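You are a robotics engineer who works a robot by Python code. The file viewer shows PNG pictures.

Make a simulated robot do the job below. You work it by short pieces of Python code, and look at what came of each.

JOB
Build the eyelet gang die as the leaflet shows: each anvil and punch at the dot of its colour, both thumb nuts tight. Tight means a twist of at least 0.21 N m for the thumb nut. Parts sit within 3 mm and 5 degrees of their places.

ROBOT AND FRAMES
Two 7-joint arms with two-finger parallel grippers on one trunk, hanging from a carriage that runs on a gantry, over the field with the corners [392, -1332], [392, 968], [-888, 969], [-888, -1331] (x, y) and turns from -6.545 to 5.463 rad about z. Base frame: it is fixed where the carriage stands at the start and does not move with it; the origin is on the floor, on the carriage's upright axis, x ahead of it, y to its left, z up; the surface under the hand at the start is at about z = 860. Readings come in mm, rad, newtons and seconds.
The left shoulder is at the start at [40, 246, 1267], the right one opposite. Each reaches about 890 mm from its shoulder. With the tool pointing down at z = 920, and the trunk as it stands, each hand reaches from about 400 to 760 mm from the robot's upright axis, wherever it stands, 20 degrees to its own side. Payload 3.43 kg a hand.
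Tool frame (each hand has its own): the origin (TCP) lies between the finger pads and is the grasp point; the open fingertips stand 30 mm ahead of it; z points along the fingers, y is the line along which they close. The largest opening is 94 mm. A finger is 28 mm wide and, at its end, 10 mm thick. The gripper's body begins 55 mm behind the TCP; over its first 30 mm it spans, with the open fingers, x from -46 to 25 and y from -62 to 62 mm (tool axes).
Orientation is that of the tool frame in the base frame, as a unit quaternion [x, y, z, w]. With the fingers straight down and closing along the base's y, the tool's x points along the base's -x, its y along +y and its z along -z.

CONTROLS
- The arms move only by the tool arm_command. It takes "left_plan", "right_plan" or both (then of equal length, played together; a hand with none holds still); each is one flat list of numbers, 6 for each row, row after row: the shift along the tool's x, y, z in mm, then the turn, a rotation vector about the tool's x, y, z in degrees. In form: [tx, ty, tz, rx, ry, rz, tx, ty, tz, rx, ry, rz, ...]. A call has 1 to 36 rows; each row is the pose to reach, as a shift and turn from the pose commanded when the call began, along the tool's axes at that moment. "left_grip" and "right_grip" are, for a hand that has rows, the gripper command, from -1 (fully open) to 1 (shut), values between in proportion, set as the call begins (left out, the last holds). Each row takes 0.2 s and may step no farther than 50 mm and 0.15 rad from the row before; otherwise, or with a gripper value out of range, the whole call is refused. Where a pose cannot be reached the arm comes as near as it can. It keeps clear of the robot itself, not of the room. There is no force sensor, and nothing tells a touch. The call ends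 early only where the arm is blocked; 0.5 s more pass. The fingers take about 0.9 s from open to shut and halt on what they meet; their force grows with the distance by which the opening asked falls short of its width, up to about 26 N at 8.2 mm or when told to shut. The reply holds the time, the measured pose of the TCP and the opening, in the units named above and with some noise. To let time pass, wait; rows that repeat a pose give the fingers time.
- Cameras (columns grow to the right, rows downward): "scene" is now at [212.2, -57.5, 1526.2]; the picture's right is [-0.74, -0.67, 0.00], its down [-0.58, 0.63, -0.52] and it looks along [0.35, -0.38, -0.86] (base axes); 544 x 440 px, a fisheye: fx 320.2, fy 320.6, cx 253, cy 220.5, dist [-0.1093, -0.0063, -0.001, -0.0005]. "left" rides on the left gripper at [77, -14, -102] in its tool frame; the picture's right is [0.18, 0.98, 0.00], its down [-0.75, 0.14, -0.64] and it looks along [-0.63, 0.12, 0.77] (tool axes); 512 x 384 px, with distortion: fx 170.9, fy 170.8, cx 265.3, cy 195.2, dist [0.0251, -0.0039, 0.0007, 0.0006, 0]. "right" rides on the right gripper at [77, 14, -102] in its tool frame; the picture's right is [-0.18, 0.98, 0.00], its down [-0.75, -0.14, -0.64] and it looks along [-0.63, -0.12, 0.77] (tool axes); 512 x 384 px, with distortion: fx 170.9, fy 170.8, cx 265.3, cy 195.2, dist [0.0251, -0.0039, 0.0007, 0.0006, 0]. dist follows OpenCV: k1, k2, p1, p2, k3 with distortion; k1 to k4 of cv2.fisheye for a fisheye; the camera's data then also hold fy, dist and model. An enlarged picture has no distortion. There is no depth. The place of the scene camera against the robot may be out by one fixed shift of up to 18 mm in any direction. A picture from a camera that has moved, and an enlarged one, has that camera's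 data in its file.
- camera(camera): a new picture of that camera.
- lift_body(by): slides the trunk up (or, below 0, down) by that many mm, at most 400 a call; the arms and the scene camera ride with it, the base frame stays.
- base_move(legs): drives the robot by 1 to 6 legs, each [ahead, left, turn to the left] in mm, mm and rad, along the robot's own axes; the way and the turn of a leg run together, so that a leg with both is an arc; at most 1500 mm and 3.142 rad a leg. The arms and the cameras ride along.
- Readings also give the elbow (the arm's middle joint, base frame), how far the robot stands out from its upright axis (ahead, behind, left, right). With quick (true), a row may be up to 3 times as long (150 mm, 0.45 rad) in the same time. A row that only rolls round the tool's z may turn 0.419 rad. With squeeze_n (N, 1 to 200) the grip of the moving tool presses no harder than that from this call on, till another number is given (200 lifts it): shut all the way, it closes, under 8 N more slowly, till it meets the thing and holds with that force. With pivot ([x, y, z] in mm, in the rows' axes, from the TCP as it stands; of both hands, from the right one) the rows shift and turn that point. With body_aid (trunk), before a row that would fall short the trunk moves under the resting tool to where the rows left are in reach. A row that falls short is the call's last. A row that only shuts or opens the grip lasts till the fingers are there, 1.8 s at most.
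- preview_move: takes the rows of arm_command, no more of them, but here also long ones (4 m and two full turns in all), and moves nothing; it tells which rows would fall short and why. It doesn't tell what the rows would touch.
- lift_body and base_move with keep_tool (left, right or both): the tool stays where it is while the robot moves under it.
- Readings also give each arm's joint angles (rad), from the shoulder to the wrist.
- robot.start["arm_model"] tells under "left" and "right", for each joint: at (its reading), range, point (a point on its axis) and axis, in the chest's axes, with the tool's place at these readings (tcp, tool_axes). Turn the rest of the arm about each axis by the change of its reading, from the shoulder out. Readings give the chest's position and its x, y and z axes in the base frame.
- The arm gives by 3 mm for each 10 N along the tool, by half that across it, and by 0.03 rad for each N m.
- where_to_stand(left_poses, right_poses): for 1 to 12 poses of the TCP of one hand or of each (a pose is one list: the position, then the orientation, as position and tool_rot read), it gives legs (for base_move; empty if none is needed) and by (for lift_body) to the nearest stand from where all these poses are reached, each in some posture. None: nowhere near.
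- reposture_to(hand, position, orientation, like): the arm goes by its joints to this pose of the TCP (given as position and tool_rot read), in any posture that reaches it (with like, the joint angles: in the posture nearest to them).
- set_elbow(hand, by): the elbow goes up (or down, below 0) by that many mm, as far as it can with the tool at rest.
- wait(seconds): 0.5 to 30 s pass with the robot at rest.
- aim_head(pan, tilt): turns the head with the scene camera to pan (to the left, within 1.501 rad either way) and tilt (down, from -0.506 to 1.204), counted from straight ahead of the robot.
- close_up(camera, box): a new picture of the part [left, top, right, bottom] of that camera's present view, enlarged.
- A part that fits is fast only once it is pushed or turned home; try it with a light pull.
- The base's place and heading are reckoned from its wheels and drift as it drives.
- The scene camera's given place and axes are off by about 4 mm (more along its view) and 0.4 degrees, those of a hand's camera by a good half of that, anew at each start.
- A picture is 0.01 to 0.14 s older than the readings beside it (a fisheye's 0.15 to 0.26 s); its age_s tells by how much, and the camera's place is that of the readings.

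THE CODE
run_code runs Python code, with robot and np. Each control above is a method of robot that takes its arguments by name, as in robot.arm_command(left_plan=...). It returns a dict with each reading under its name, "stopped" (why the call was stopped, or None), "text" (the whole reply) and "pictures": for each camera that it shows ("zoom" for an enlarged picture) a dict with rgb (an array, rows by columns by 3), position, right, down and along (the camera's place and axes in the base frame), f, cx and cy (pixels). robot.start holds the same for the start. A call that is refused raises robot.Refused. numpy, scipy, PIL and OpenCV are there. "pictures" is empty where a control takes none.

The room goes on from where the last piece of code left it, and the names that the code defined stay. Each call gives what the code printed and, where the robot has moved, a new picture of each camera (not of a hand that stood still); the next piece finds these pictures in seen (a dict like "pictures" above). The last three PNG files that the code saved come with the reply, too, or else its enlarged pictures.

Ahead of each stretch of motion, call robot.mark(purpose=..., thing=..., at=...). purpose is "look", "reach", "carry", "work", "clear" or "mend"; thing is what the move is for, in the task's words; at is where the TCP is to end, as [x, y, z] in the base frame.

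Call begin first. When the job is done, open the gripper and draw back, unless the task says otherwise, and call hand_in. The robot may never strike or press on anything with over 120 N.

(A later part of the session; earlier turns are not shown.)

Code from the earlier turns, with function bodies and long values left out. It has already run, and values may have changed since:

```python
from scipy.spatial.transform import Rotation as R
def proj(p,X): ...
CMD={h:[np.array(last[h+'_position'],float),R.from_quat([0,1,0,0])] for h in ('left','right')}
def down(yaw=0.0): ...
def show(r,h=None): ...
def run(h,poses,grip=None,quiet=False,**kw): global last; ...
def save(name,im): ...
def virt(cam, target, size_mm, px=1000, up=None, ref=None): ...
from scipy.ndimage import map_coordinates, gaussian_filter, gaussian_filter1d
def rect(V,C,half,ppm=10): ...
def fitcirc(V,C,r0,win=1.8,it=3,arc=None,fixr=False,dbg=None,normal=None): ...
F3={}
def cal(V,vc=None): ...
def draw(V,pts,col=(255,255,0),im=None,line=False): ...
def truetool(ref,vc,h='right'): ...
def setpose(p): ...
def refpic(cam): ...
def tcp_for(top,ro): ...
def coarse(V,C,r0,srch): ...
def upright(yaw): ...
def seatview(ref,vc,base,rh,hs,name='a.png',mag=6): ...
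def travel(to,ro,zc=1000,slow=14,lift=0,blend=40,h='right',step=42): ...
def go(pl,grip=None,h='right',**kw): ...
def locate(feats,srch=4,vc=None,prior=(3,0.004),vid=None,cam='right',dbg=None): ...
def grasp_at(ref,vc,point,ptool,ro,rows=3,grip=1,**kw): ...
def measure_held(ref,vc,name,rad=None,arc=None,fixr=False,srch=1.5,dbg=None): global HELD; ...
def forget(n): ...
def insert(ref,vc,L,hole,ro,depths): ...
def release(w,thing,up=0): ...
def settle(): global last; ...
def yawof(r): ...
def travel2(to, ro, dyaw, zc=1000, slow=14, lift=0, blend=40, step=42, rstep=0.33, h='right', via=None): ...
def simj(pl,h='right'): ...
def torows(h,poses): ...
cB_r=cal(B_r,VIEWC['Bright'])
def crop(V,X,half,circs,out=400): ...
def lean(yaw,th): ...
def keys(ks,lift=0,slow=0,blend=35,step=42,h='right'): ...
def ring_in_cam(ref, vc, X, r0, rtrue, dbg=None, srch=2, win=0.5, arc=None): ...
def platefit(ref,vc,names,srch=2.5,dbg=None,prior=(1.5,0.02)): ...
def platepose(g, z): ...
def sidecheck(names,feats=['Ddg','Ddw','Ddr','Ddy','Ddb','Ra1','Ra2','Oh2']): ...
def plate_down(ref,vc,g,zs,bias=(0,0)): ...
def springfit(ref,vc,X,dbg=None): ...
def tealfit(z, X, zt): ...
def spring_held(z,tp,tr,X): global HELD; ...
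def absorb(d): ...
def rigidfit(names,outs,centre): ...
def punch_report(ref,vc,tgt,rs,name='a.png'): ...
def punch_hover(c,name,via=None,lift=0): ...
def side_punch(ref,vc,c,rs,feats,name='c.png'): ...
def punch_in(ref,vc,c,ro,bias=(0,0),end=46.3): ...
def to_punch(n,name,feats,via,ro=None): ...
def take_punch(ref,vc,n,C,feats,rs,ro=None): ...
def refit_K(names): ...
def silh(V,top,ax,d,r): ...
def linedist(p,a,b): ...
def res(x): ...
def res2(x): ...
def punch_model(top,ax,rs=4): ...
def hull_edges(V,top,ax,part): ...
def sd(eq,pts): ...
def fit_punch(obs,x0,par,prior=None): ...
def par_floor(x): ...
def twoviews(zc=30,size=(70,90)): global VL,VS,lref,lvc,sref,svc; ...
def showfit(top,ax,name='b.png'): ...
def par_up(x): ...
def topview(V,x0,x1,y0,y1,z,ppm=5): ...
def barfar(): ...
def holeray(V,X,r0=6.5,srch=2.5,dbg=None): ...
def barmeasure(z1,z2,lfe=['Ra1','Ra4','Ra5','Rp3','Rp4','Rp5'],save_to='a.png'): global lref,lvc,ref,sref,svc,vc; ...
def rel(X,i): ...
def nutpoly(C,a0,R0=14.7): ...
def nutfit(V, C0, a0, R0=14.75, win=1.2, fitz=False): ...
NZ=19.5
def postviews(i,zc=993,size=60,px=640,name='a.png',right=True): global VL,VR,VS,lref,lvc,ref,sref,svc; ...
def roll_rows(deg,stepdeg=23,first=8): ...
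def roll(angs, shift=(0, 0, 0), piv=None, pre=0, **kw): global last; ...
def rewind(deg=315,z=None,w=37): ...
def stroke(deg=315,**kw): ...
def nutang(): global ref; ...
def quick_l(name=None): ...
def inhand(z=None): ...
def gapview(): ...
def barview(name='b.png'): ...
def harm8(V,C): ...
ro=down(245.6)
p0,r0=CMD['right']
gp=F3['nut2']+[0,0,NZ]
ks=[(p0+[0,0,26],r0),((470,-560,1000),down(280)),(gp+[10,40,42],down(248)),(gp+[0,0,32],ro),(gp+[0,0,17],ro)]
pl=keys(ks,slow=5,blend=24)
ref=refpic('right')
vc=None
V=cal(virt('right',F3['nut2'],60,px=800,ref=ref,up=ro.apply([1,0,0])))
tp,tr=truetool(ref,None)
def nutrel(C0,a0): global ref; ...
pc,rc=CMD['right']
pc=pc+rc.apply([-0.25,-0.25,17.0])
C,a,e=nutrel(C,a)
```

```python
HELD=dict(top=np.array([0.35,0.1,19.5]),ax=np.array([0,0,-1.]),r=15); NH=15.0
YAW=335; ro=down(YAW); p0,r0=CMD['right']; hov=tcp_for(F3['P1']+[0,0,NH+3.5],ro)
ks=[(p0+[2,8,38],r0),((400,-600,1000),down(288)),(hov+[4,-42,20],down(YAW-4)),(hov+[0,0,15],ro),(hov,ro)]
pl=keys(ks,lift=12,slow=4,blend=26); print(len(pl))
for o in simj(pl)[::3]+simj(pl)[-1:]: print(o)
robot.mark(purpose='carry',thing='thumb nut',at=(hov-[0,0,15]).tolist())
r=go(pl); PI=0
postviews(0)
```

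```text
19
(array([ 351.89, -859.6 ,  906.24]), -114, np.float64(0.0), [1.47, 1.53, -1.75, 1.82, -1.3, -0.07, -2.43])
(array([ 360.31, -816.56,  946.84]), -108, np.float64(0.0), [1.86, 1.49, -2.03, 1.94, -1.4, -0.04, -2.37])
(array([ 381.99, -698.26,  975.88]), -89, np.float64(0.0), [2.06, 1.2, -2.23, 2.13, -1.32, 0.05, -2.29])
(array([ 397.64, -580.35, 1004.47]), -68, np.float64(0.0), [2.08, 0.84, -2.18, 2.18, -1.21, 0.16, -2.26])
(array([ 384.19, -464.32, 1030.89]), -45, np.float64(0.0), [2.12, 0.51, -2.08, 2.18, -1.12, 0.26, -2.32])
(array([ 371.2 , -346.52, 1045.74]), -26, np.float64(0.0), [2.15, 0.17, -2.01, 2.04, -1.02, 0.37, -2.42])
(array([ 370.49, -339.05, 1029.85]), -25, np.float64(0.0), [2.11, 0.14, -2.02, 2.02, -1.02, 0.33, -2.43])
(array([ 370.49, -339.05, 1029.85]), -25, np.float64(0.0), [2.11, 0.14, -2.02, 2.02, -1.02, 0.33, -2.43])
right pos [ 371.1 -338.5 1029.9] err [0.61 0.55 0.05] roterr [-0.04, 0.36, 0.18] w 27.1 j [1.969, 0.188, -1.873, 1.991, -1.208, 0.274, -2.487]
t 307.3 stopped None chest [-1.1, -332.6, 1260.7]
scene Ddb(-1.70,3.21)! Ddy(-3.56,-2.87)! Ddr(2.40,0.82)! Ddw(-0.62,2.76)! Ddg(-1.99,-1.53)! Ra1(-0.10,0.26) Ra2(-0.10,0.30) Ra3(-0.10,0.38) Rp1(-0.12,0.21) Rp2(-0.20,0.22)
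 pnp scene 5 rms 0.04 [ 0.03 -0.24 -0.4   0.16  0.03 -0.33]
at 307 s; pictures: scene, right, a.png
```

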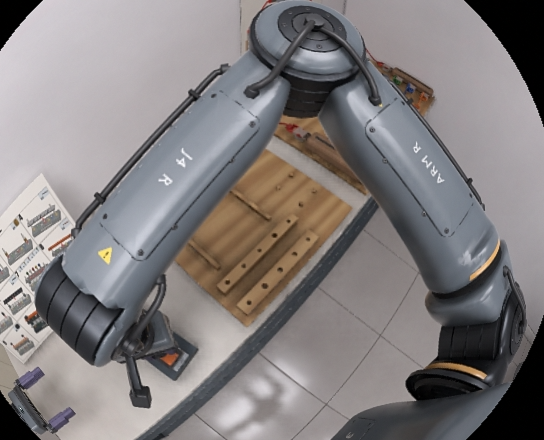

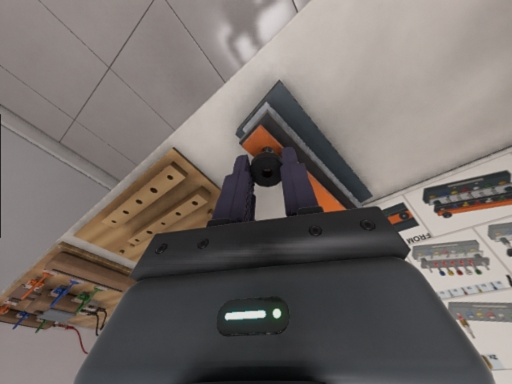

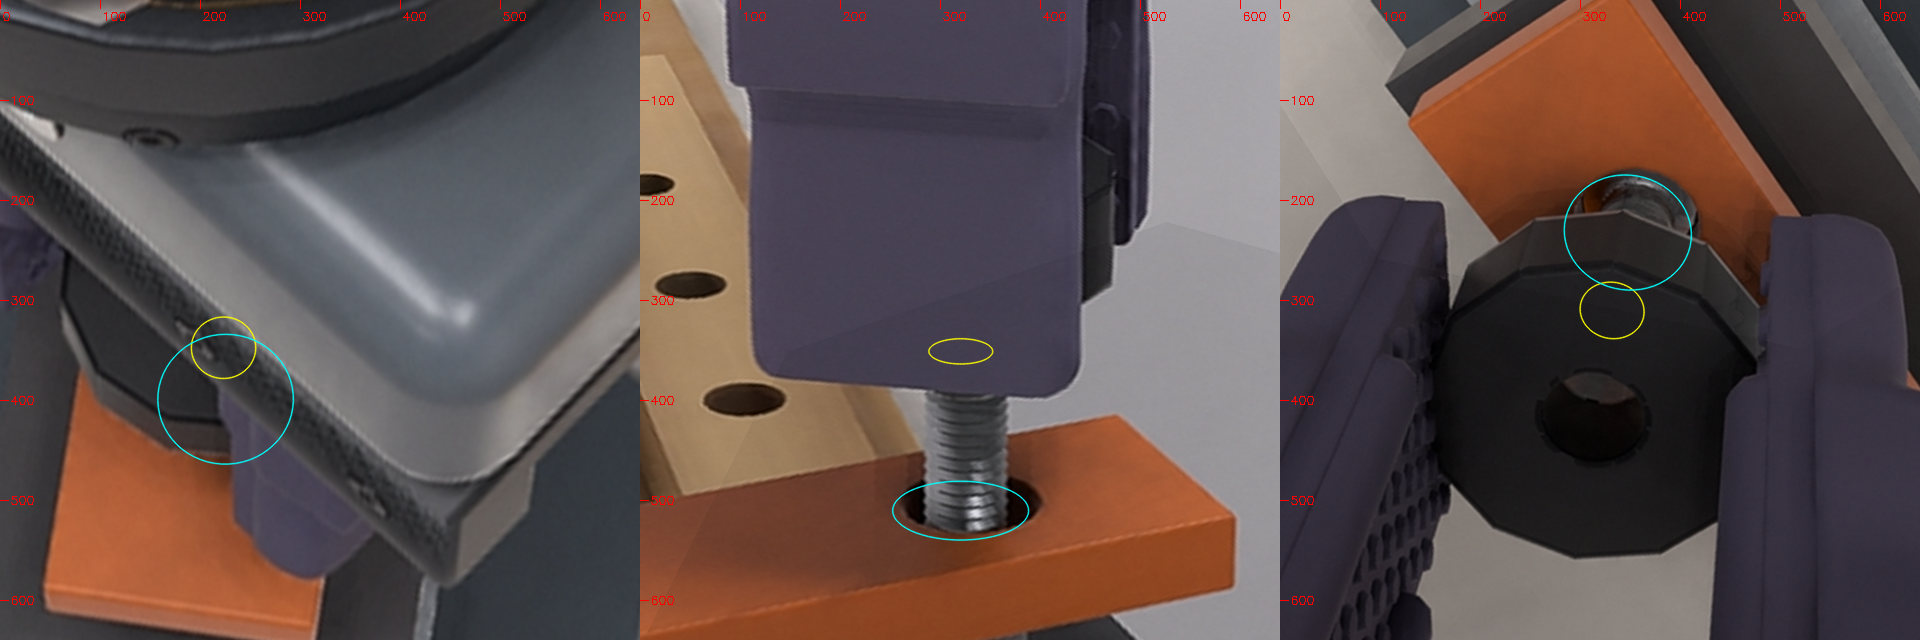

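```python
pc,rc=CMD['right']; pc=pc+[-0.55,0.85,0]
r=go([(pc-[0,0,d],rc) for d in (0.5,2.5,5,7.5,9)])
postviews(0)
```

```text
right pos [ 370.2 -339.5 1020.8] err [ 0.26 -1.3  -0.05] roterr [-0.15, 0.39, 0.04] w 27.1 j [1.951, 0.182, -1.885, 1.988, -1.199, 0.253, -2.489]
t 308.8 stopped None chest [-1.1, -332.5, 1260.7]
scene Ddb(2.33,2.39)! Ddy(-0.46,-2.15)! Ddr(0.13,0.83)! Ddw(-0.40,3.44)! Ddg(-2.74,-2.73)! Ra1(-0.04,0.29) Ra2(-0.05,0.35) Ra3(-0.05,0.41) Rp1(-0.05,0.23) Rp2(-0.16,0.27)
 pnp scene 5 rms 0.04 [ 0.08 -0.23 -0.42  0.16  0.03 -0.39]
at 309 s; pictures: scene, right, a.png
```

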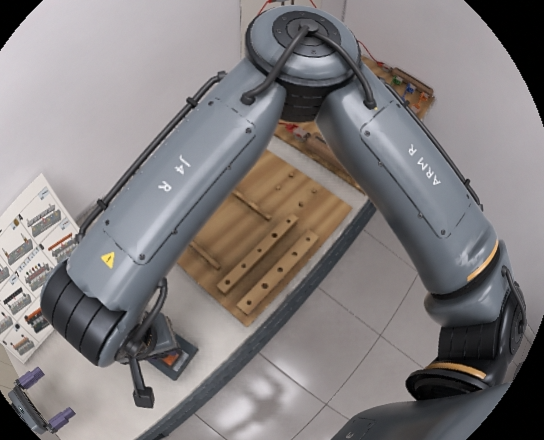

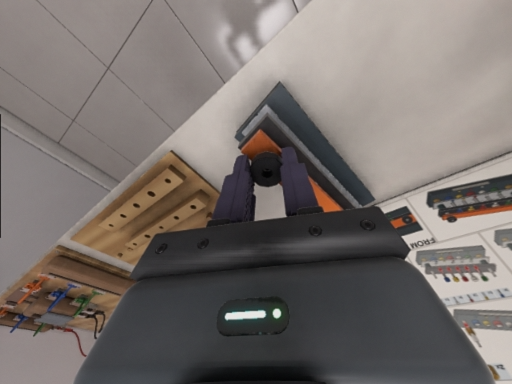

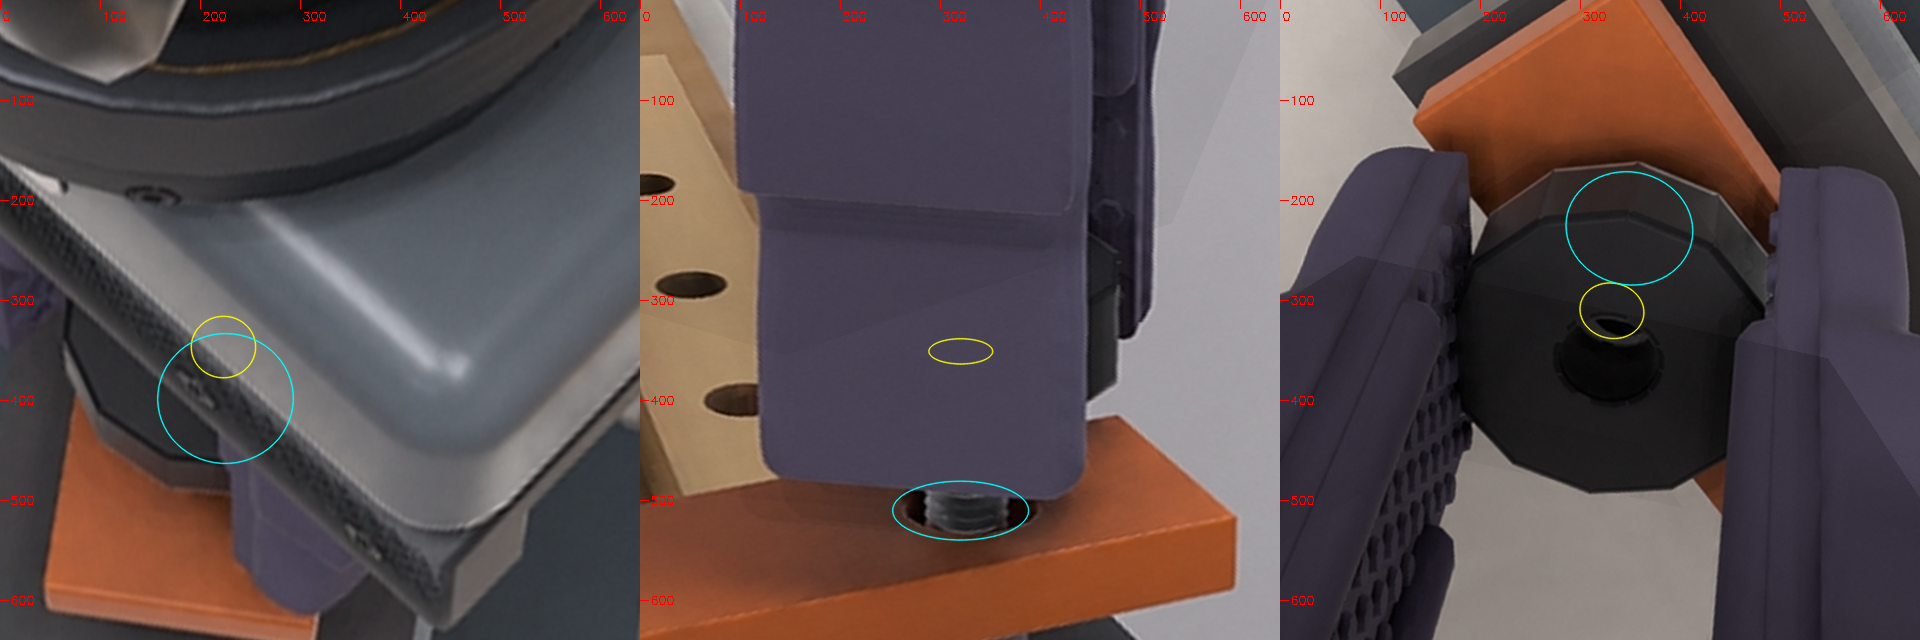

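```python
pc,rc=CMD['right']; rows=[]; dxy=rc.inv().apply([0,-0.4,0])
for d in (3,6.5,8.5,9): rows+=[float(dxy[0]),float(dxy[1]),float(d),0,0,0]
for a in roll_rows(315,23,first=8): rows+=[float(dxy[0]),float(dxy[1]),9.,0,0,float(a)]
piv=np.array([0.35,0.1,0])
robot.mark(purpose='work',thing='thumb nut',at=[370.2,-338.8,1009.5])
r=robot.arm_command(right_plan=rows,pivot=piv.tolist()); last=r; rn=rc*R.from_euler('z',315,degrees=True)
CMD['right']=[pc+[0,-0.4,-9]+rc.apply(piv)-rn.apply(piv),rn]; show(r,'right'); print(r['stopped'],CMD['right'][0])
NTOP=993.7; save('a.png',np.hstack([gapview(),inhand()]))
```

```text
right pos [ 371.1 -339.5 1014.4] err [ 1.07 -1.17  2.55] roterr [-0.13, 0.09, 0.04] w 27.1 j [1.895, 0.19, -1.845, 1.979, -1.251, 0.211, 2.995]
t 313.1 stopped None chest [-1.2, -332.4, 1260.6]
None [ 370.03 -338.33 1011.85]
 nut [-0.45 -0.02] angle 13.2 R 14.71 inl 34
 nut angle: room 13.2, hand 23.2
at 313 s; pictures: scene, right, a.png
```

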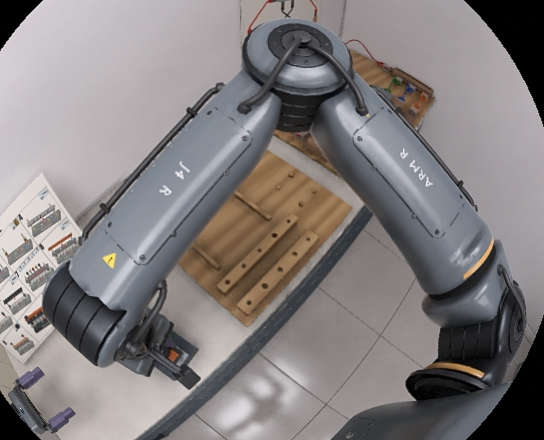

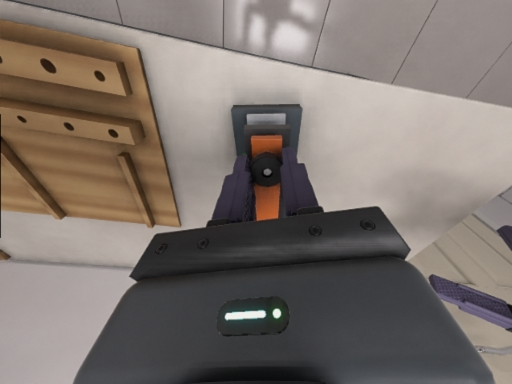

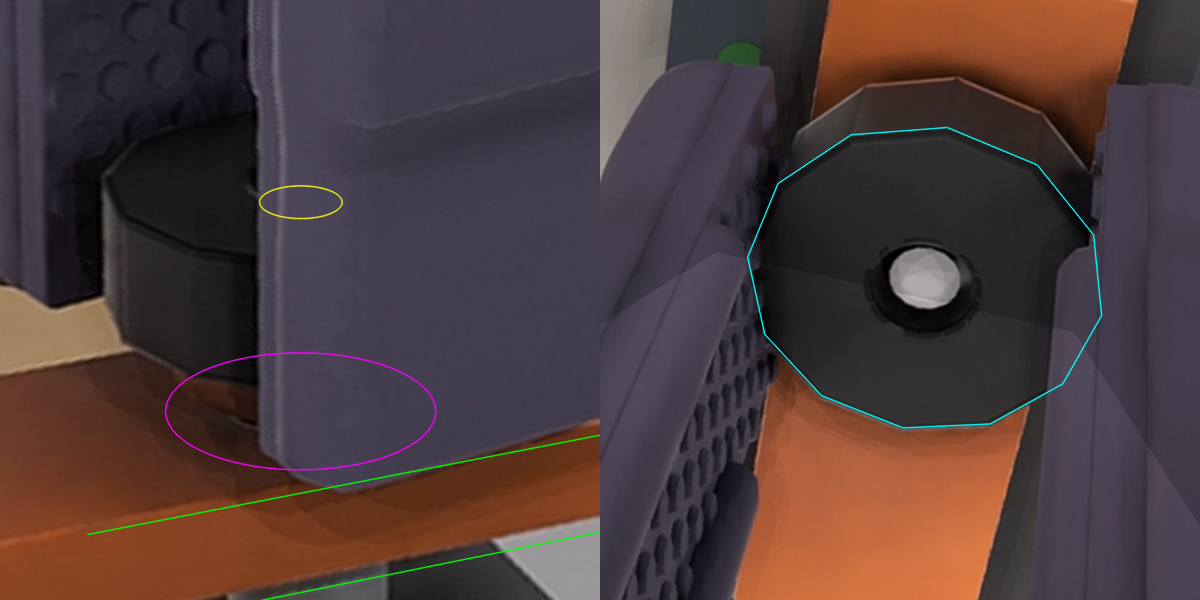

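```python
AX=np.array([370.2,-338.9]); ims=[]
r=rewind(315,z=1012.0); g0=gapview(); inhand()
r=stroke(300,squeeze_n=18); NTOP=992.6; inhand()
r=rewind(315,z=1011.2); g1=gapview(); inhand()
save('a.png',np.hstack([g0,g1]))
```

```text
right pos [ 370.7 -339.  1012.2] err [ 0.5 -0.1  0.2] roterr [-0.14, -0.09, 0.29] w 37.2 j [2.321, -0.031, -2.297, 2.04, -0.616, 0.391, -2.307]
t 317.4 stopped None chest [-1.0, -332.6, 1260.5]
 yaw 335.0
 nut [-0.31  0.24] angle 13.7 R 14.95 inl 48
 nut angle: room 13.7, hand 8.7
right pos [ 370.9 -338.6 1010.8] err [ 0.7  0.3 -1.2] roterr [0.03, -0.11, -0.34] w 27.4 j [1.878, 0.19, -1.84, 1.979, -1.26, 0.194, 2.738]
t 321.7 stopped None chest [-0.3, -331.9, 1261.5]
 yaw 35.00000000000001
 nut [-0.34 -0.11] angle 12.6 R 15.03 inl 35
 nut angle: room 12.6, hand 7.6
right pos [ 369.5 -338.1 1009.8] err [-0.7  0.8 -1.4] roterr [-0.13, -0.22, 0.24] w 37.5 j [2.356, -0.065, -2.334, 2.047, -0.55, 0.396, -2.543]
t 326.5 stopped None chest [-0.6, -332.1, 1259.6]
 yaw 350.0
 nut [-0.36  0.16] angle 12.9 R 15.02 inl 48
 nut angle: room 12.9, hand 22.9
at 326 s; pictures: scene, right, a.png
```

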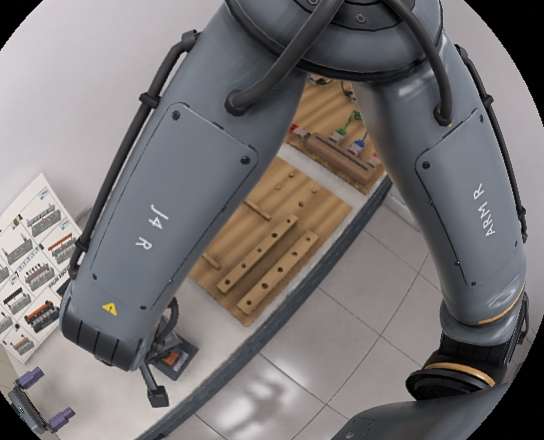

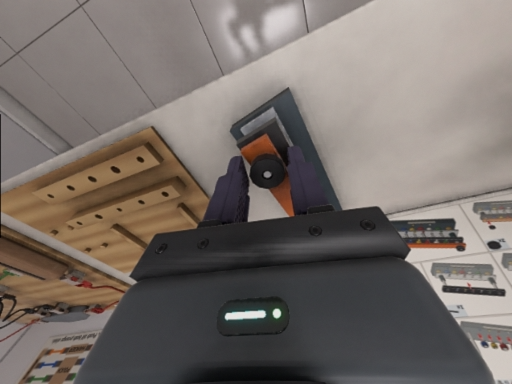

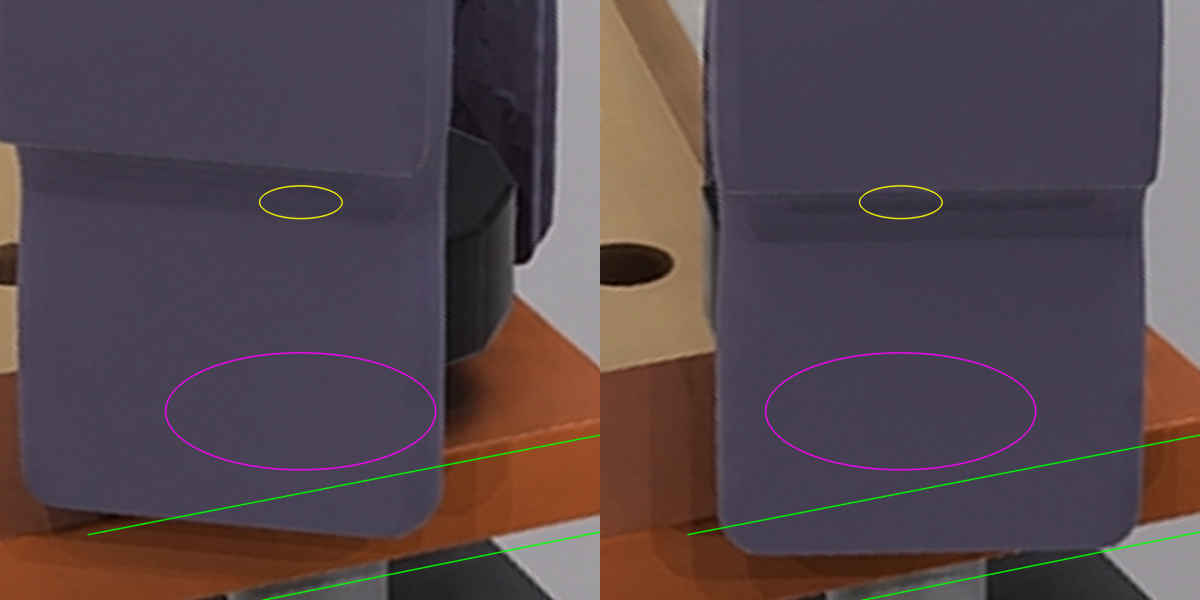

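```python
r=stroke(315,squeeze_n=18); NTOP=991.5; inhand(); g0=gapview()
r=rewind(315,z=1010.4); inhand()
r=stroke(315,squeeze_n=18); NTOP=990.4; i1=inhand(); g1=gapview()
save('a.png',np.hstack([g0,g1,i1])); barview()
```

```text
right pos [ 370.1 -338.3 1008.9] err [-0.1  0.6 -2.3] roterr [0.0, 0.0, 0.02] w 26.9 j [1.895, 0.187, -1.859, 1.981, -1.236, 0.201, 2.735]
t 330.9 stopped None chest [-1.2, -332.2, 1260.9]
 yaw 35.0
 nut [-0.33 -0.08] angle 27.7 R 15.13 inl 32
 nut angle: room 27.7, hand 22.7
right pos [ 371.3 -338.7 1010.9] err [1.1 0.2 0.5] roterr [-0.11, 0.01, 0.24] w 37.0 j [2.332, -0.045, -2.316, 2.042, -0.585, 0.391, -2.56]
t 335.0 stopped None chest [-1.0, -332.2, 1261.7]
 yaw 350.0
 nut [-0.36  0.16] angle 28.0 R 14.98 inl 48
 nut angle: room 28.0, hand 8.0
right pos [ 370.8 -337.5 1008.4] err [ 0.6  1.4 -2. ] roterr [0.14, -0.07, -0.2] w 27.2 j [1.864, 0.192, -1.834, 1.976, -1.267, 0.182, 2.731]
t 339.4 stopped None chest [-1.5, -331.5, 1263.3]
 yaw 34.99999999999999
 nut [-0.33 -0.16] angle 12.5 R 15.03 inl 34
 nut angle: room 12.5, hand 7.5
at 339 s; pictures: scene, right, a.png, b.png
```

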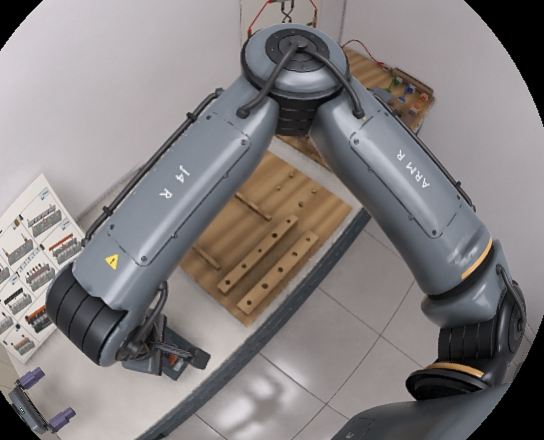

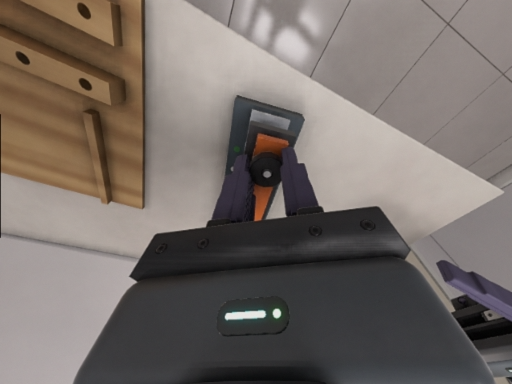

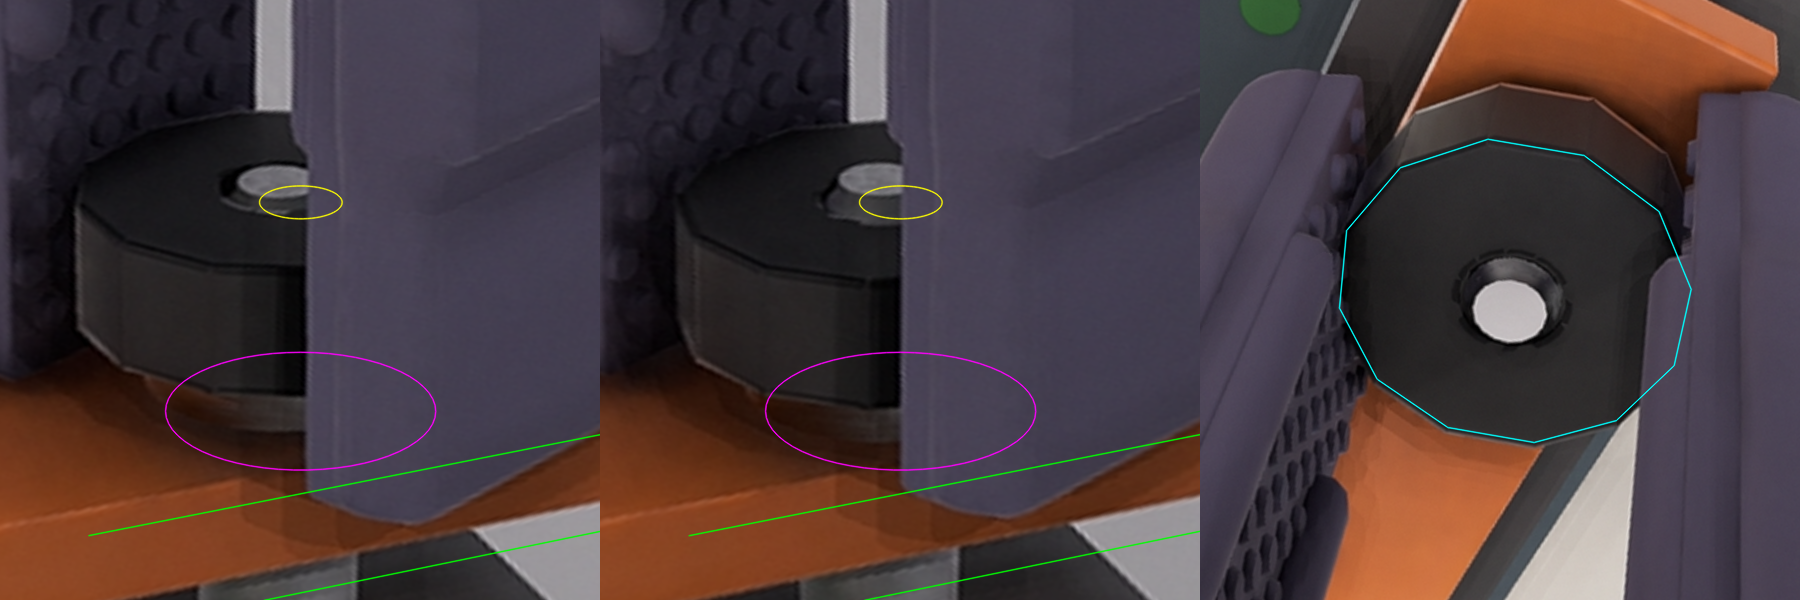

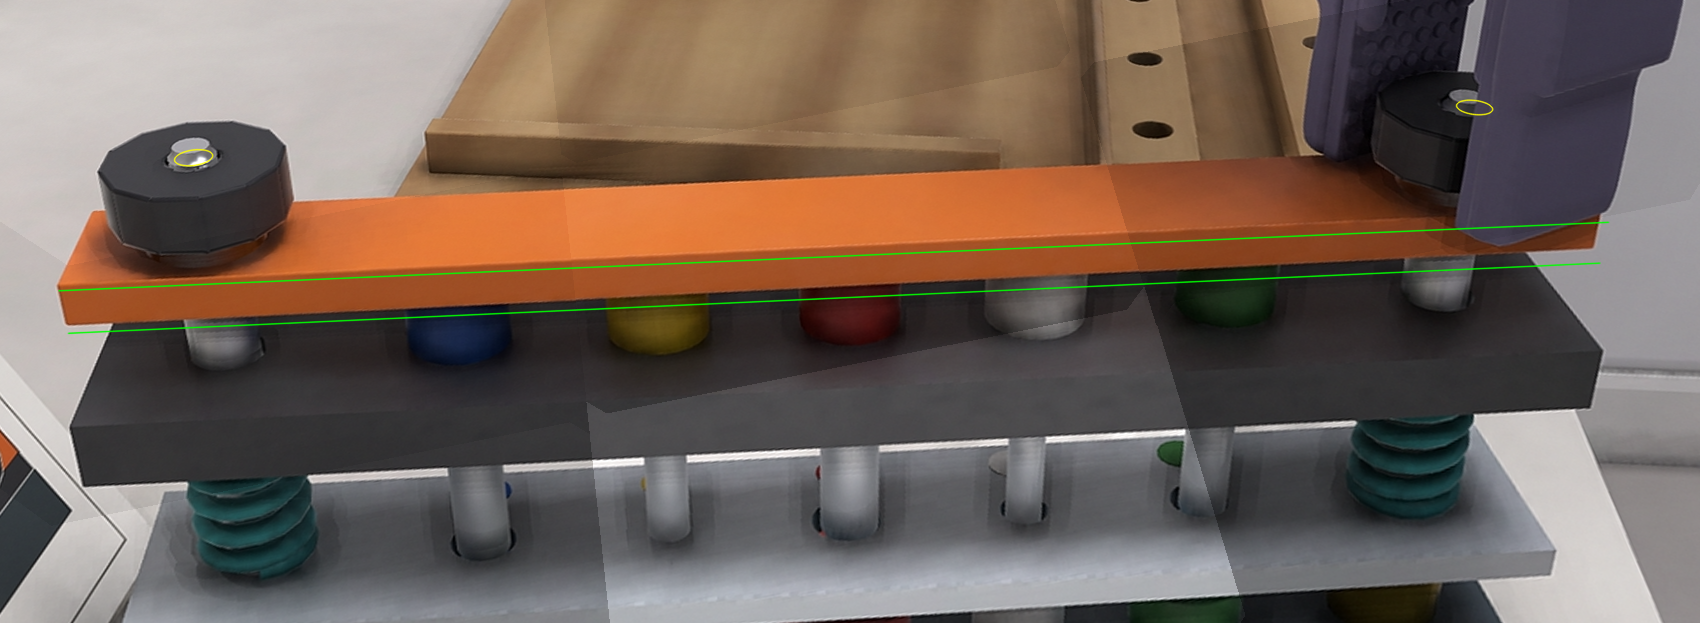

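```python
r=rewind(315,z=1009.8); inhand()
r=stroke(190,squeeze_n=18); NTOP=989.7; i1=inhand()
save('a.png',np.hstack([gapview(),i1])); barview()
```

```text
right pos [ 370.9 -337.9 1008.5] err [ 0.7  1.  -1.3] roterr [-0.01, -0.11, 0.6] w 36.9 j [2.347, -0.065, -2.334, 2.042, -0.553, 0.393, -2.55]
t 343.5 stopped None chest [-0.5, -332.5, 1261.0]
 yaw 350.0
 nut [-0.38  0.15] angle 13.0 R 15.00 inl 48
 nut angle: room 13.0, hand 23.0
right pos [ 369.5 -338.  1007.7] err [-0.7  0.9 -2.1] roterr [0.02, 0.11, 0.19] w 27.2 j [2.028, 0.14, -2.004, 1.998, -1.056, 0.272, 0.6]
t 347.4 stopped None chest [-0.8, -332.5, 1261.2]
 yaw 159.99999999999997
 nut [ 0.15 -0.08] angle 2.6 R 14.96 inl 32
 nut angle: room 2.6, hand 22.6
at 347 s; pictures: scene, right, a.png, b.png
```

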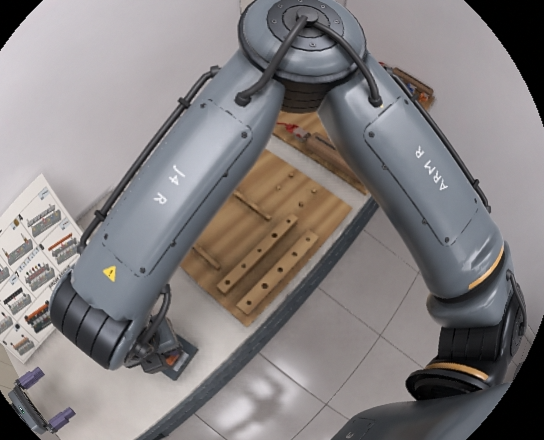

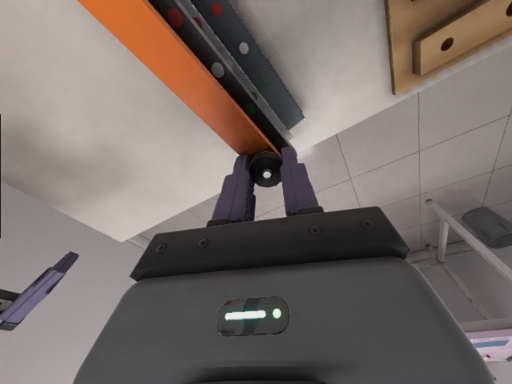

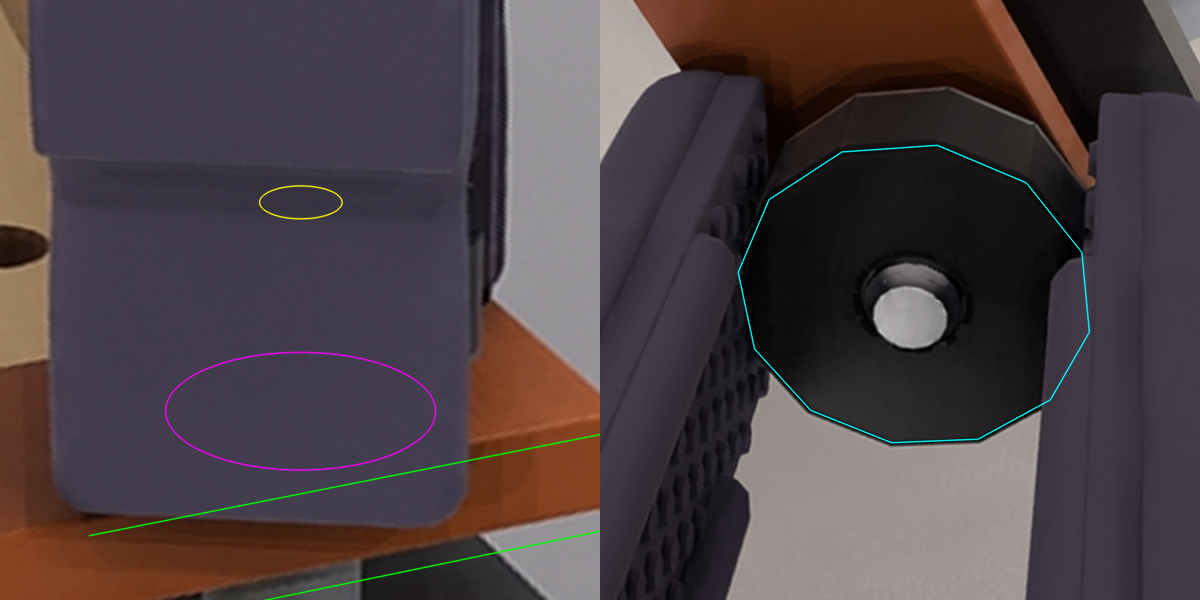

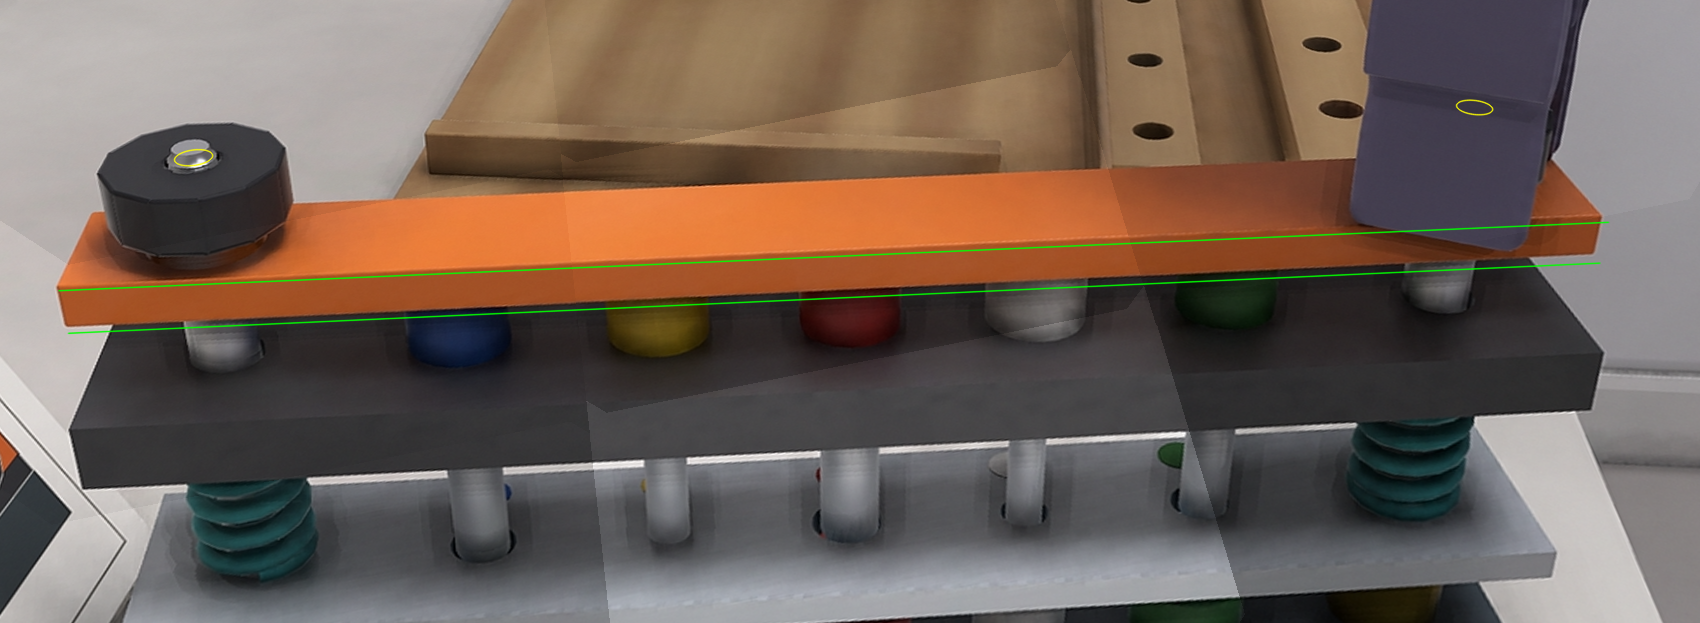

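```python
r=roll(roll_rows(62,14,first=8)); NTOP=989.5; i1=inhand()
save('a.png',np.hstack([gapview(),i1]))
```

```text
right pos [ 371.  -338.8 1009. ] err [ 0.8  0.1 -0.8] roterr [-0.0, -0.0, 0.28] w 28.8 j [1.927, 0.173, -1.895, 1.983, -1.196, 0.218, 1.644]
t 349.1 stopped None chest [-1.4, -333.2, 1262.6]
 yaw 97.99999999999999
 nut [ 0.   -0.16] angle 17.7 R 14.93 inl 38
 nut angle: room 17.7, hand 9.7
at 349 s; pictures: scene, right, a.png
```

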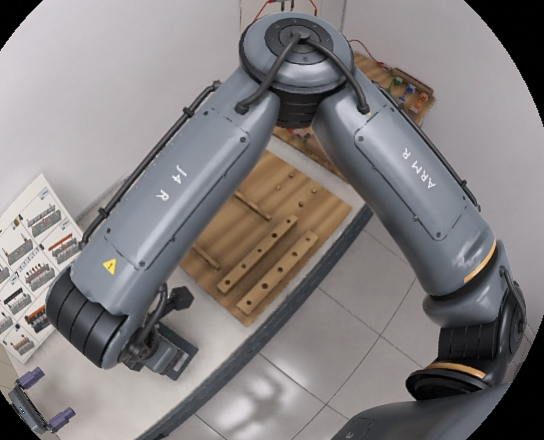

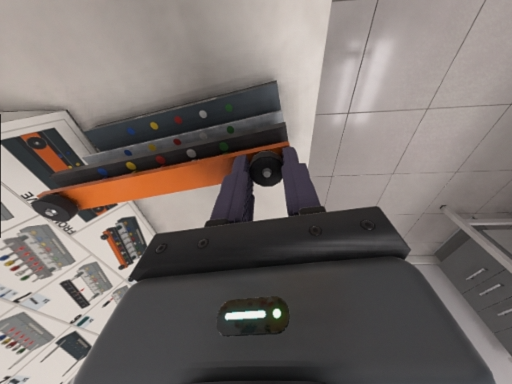

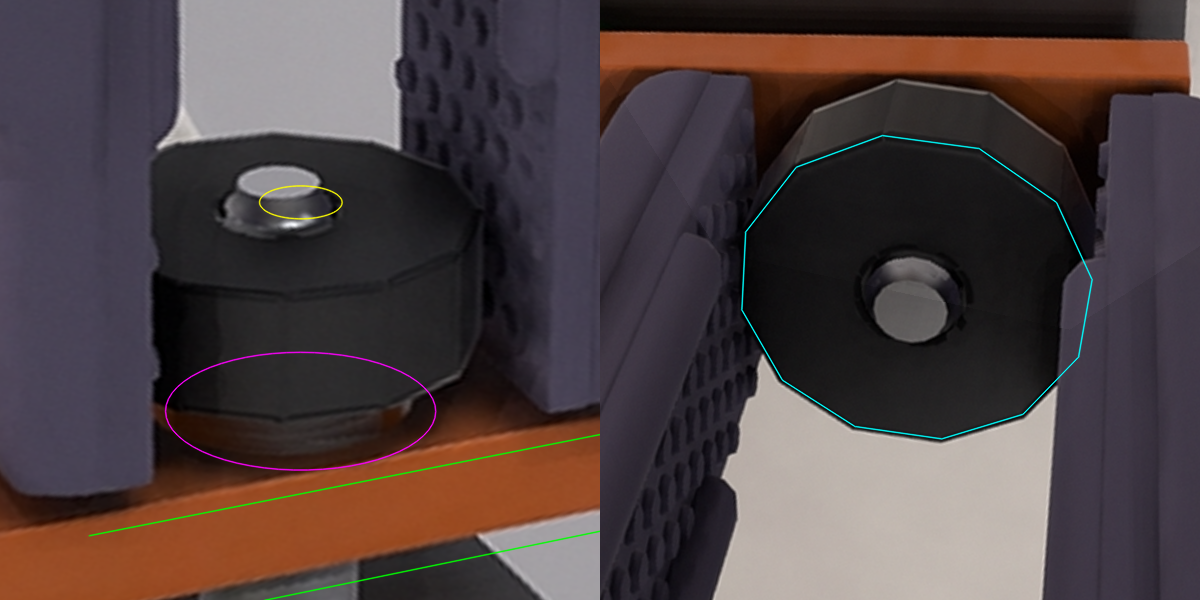

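```python
def twist():
    global ref,vc
    ref,vc=locate(['Ddg','Ddw','Ddr','Ddy','Ddb'],srch=3,prior=(3,0.01))
    tp,tr=truetool(ref,vc); d=(tr*CMD['right'][1].inv()).as_rotvec(); print(' roll lag %.4f rad -> %.2f N m'%(d[2],d[2]/0.03))
twist()
print(last['text'])
```

```text
right Ddg(-0.40,-0.84) Ddw(-0.44,-1.08) Ddr(-0.48,-1.30) Ddy(-0.45,-1.52) Ddb(-0.48,-1.81)
 pnp right 5 rms 0.02 [-0.66  0.47 -0.05 -0.61  4.34 -5.15]
 tool [ 370.36 -338.53 1010.19] dev [0.16 0.37 0.39] tilt [ 0.03 -0.    0.39]
 roll lag 0.0067 rad -> 0.22 N m
time: 349.1
left_position: [444.0, -69.7, 1025.1]
left_tool_rot: [0.626, -0.565, 0.399, 0.36]
left_width: 93.9
left_joint angles: [1.599, 1.389, -1.939, 1.894, -0.447, 0.784, -2.238]
left_elbow: [134.0, 241.3, 1255.0]
right_position: [371.0, -338.8, 1009.0]
right_tool_rot: [0.756, -0.654, 0.0, 0.0]
right_width: 28.8
right_joint angles: [1.927, 0.173, -1.895, 1.983, -1.196, 0.218, 1.644]
right_elbow: [359.5, -609.2, 1367.9]
right joints allow a turn about the tool's z of: [1.396, -4.887]
trunk travel left (down, up): [-494.0, 287.0]
robot x, y, heading: [-1.3, -334.7, -0.004]
stands out: [505.0, 94.0, 645.0, 347.0]
chest position: [-1.4, -333.2, 1262.6]
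chest axes: [[1.0, -0.0046, -0.0002], [0.0046, 1.0, 0.0], [0.0002, 0.0, 1.0]]
head pan, tilt: [-0.833, 1.03]
at 349 s; pictures: 1995_zoom.png, 1996_zoom.png, 1997_zoom.png
```

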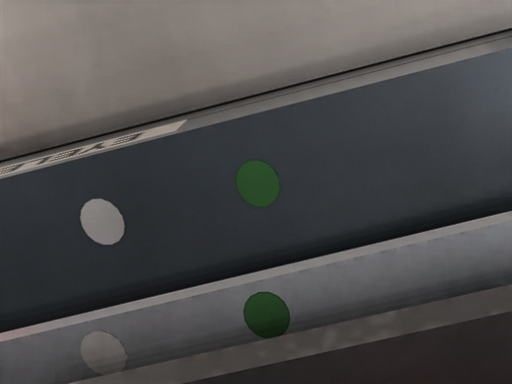

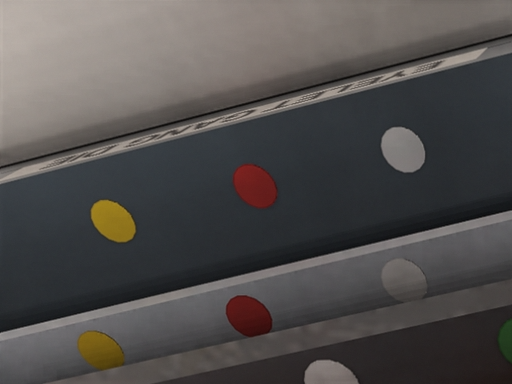

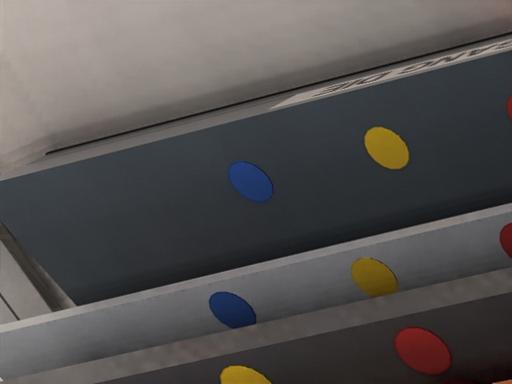

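```python
r=roll(roll_rows(36,9,first=6),pre=1,right_grip=1.0,squeeze_n=200); i1=inhand()
twist()
save('a.png',np.hstack([gapview(),i1]))
```

```text
right pos [ 370.9 -338.7 1010.9] err [0.7 0.2 1.1] roterr [0.06, -0.1, 0.67] w 27.1 j [1.932, 0.176, -1.897, 1.986, -1.19, 0.222, 2.269]
t 351.1 stopped None chest [-1.2, -333.1, 1262.2]
 yaw 61.999999999999986
 nut [-0.13 -0.12] angle 11.1 R 14.83 inl 32
 nut angle: room 11.1, hand 9.1
right Ddg(-1.12,-0.90) Ddw(-1.10,-1.25) Ddr(-1.36,-1.80) Ddy(-1.43,-2.23) Ddb(-1.59,-2.67)
 pnp right 5 rms 0.05 [ -0.52   0.35  -0.15  -1.6    5.51 -11.22]
 tool [ 370.31 -338.57 1010.26] dev [0.11 0.33 0.46] tilt [-0.04 -0.19  0.7 ]
 roll lag 0.0121 rad -> 0.40 N m
at 351 s; pictures: scene, right, a.png
```

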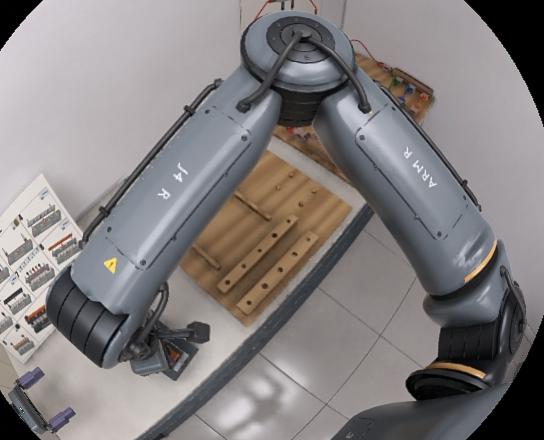

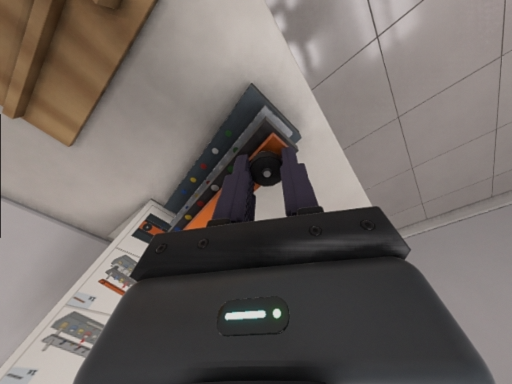

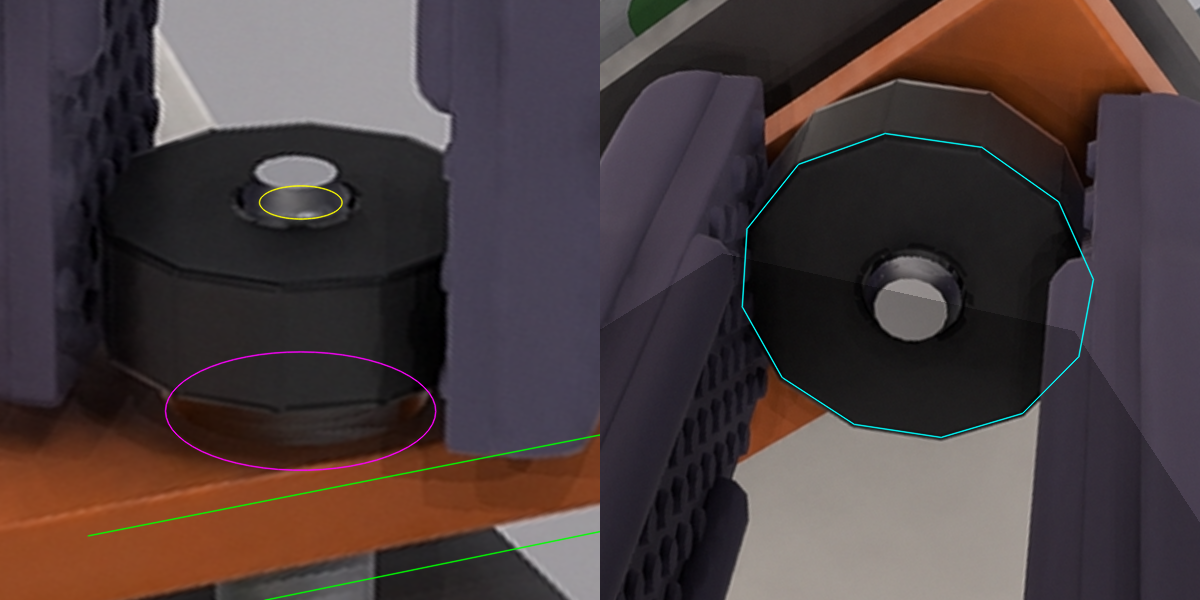

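```python
release(41,'thumb nut')
PI=0; NTOP=989.5; inhand()
AX=np.array([582.85,-300.75]); ro=down(135); p0,r0=CMD['right']; gp=np.r_[AX,1009.6]
pl=keys([(p0+[0,0,26],r0),(gp+[0,0,28],ro),(gp+[0,0,15],ro)],slow=0,blend=20); pl+=[(gp+[0,0,h],ro) for h in (7,2,0)]
for p,r_ in pl: print(np.round(p),round(yawof(r_)))
robot.mark(purpose='reach',thing='thumb nut',at=gp.tolist())
r=go(pl)
PI=1; NTOP=989.7; i1=inhand(); twist()
sref,svc=locate(['Ra1','Ra2','Ra3','Rp1','Rp2','Ddb','Ddy','Ddr','Ddw','Ddg'],cam='scene',prior=(2,0.002),srch=3)
save('a.png',np.hstack([gapview(),i1])); barview()
```

```text
nut [-0.13 -0.17] angle 11.7 R 14.98 inl 46
 nut angle: room 11.7, hand 9.7
[ 371. -339. 1030.] 62
[ 389. -335. 1036.] 69
[ 410. -332. 1036.] 76
[ 432. -328. 1036.] 83
[ 453. -324. 1036.] 90
[ 474. -320. 1037.] 98
[ 495. -316. 1037.] 105
[ 517. -313. 1037.] 112
[ 538. -309. 1037.] 120
[ 559. -305. 1037.] 127
[ 580. -301. 1037.] 134
[ 583. -301. 1025.] 135
[ 583. -301. 1017.] 135
[ 583. -301. 1012.] 135
[ 583. -301. 1010.] 135
right pos [ 583.5 -300.1 1008.7] err [ 0.65  0.65 -0.9 ] roterr [-0.19, -0.17, 0.08] w 41.0 j [1.878, -0.213, -2.241, 0.953, -1.114, 0.658, 0.426]
t 355.3 stopped None chest [-1.2, -333.2, 1262.1]
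 nut [ 0.15 -0.23] angle 23.5 R 14.91 inl 45
 nut angle: room 23.5, hand 8.5
right Ddg(-0.70,1.13) Ddw(-1.00,1.04) Ddr(-1.00,0.93) Ddy(-1.17,0.85) Ddb(-1.16,0.76)
 pnp right 5 rms 0.05 [-1.47 -0.92 -0.8   0.01  4.09  0.03]
 tool [ 584.33 -301.22 1009.63] dev [ 1.48 -0.47  0.03] tilt [-0.1   0.15  0.15]
 roll lag 0.0026 rad -> 0.09 N m
scene Ra1(-0.02,0.66) Ra2(-0.03,0.73) Ra3(-0.03,0.77) Rp1(-0.02,0.58) Rp2(-0.12,0.61) Ddb(0.53,1.19) Ddy(0.47,1.21) Ddr(0.43,1.19) Ddw(0.45,1.23) Ddg(0.51,1.24)
 pnp scene 10 rms 0.15 [ 0.1   0.45  1.61  0.96  0.4  -0.82]
at 355 s; pictures: scene, right, a.png, b.png
```

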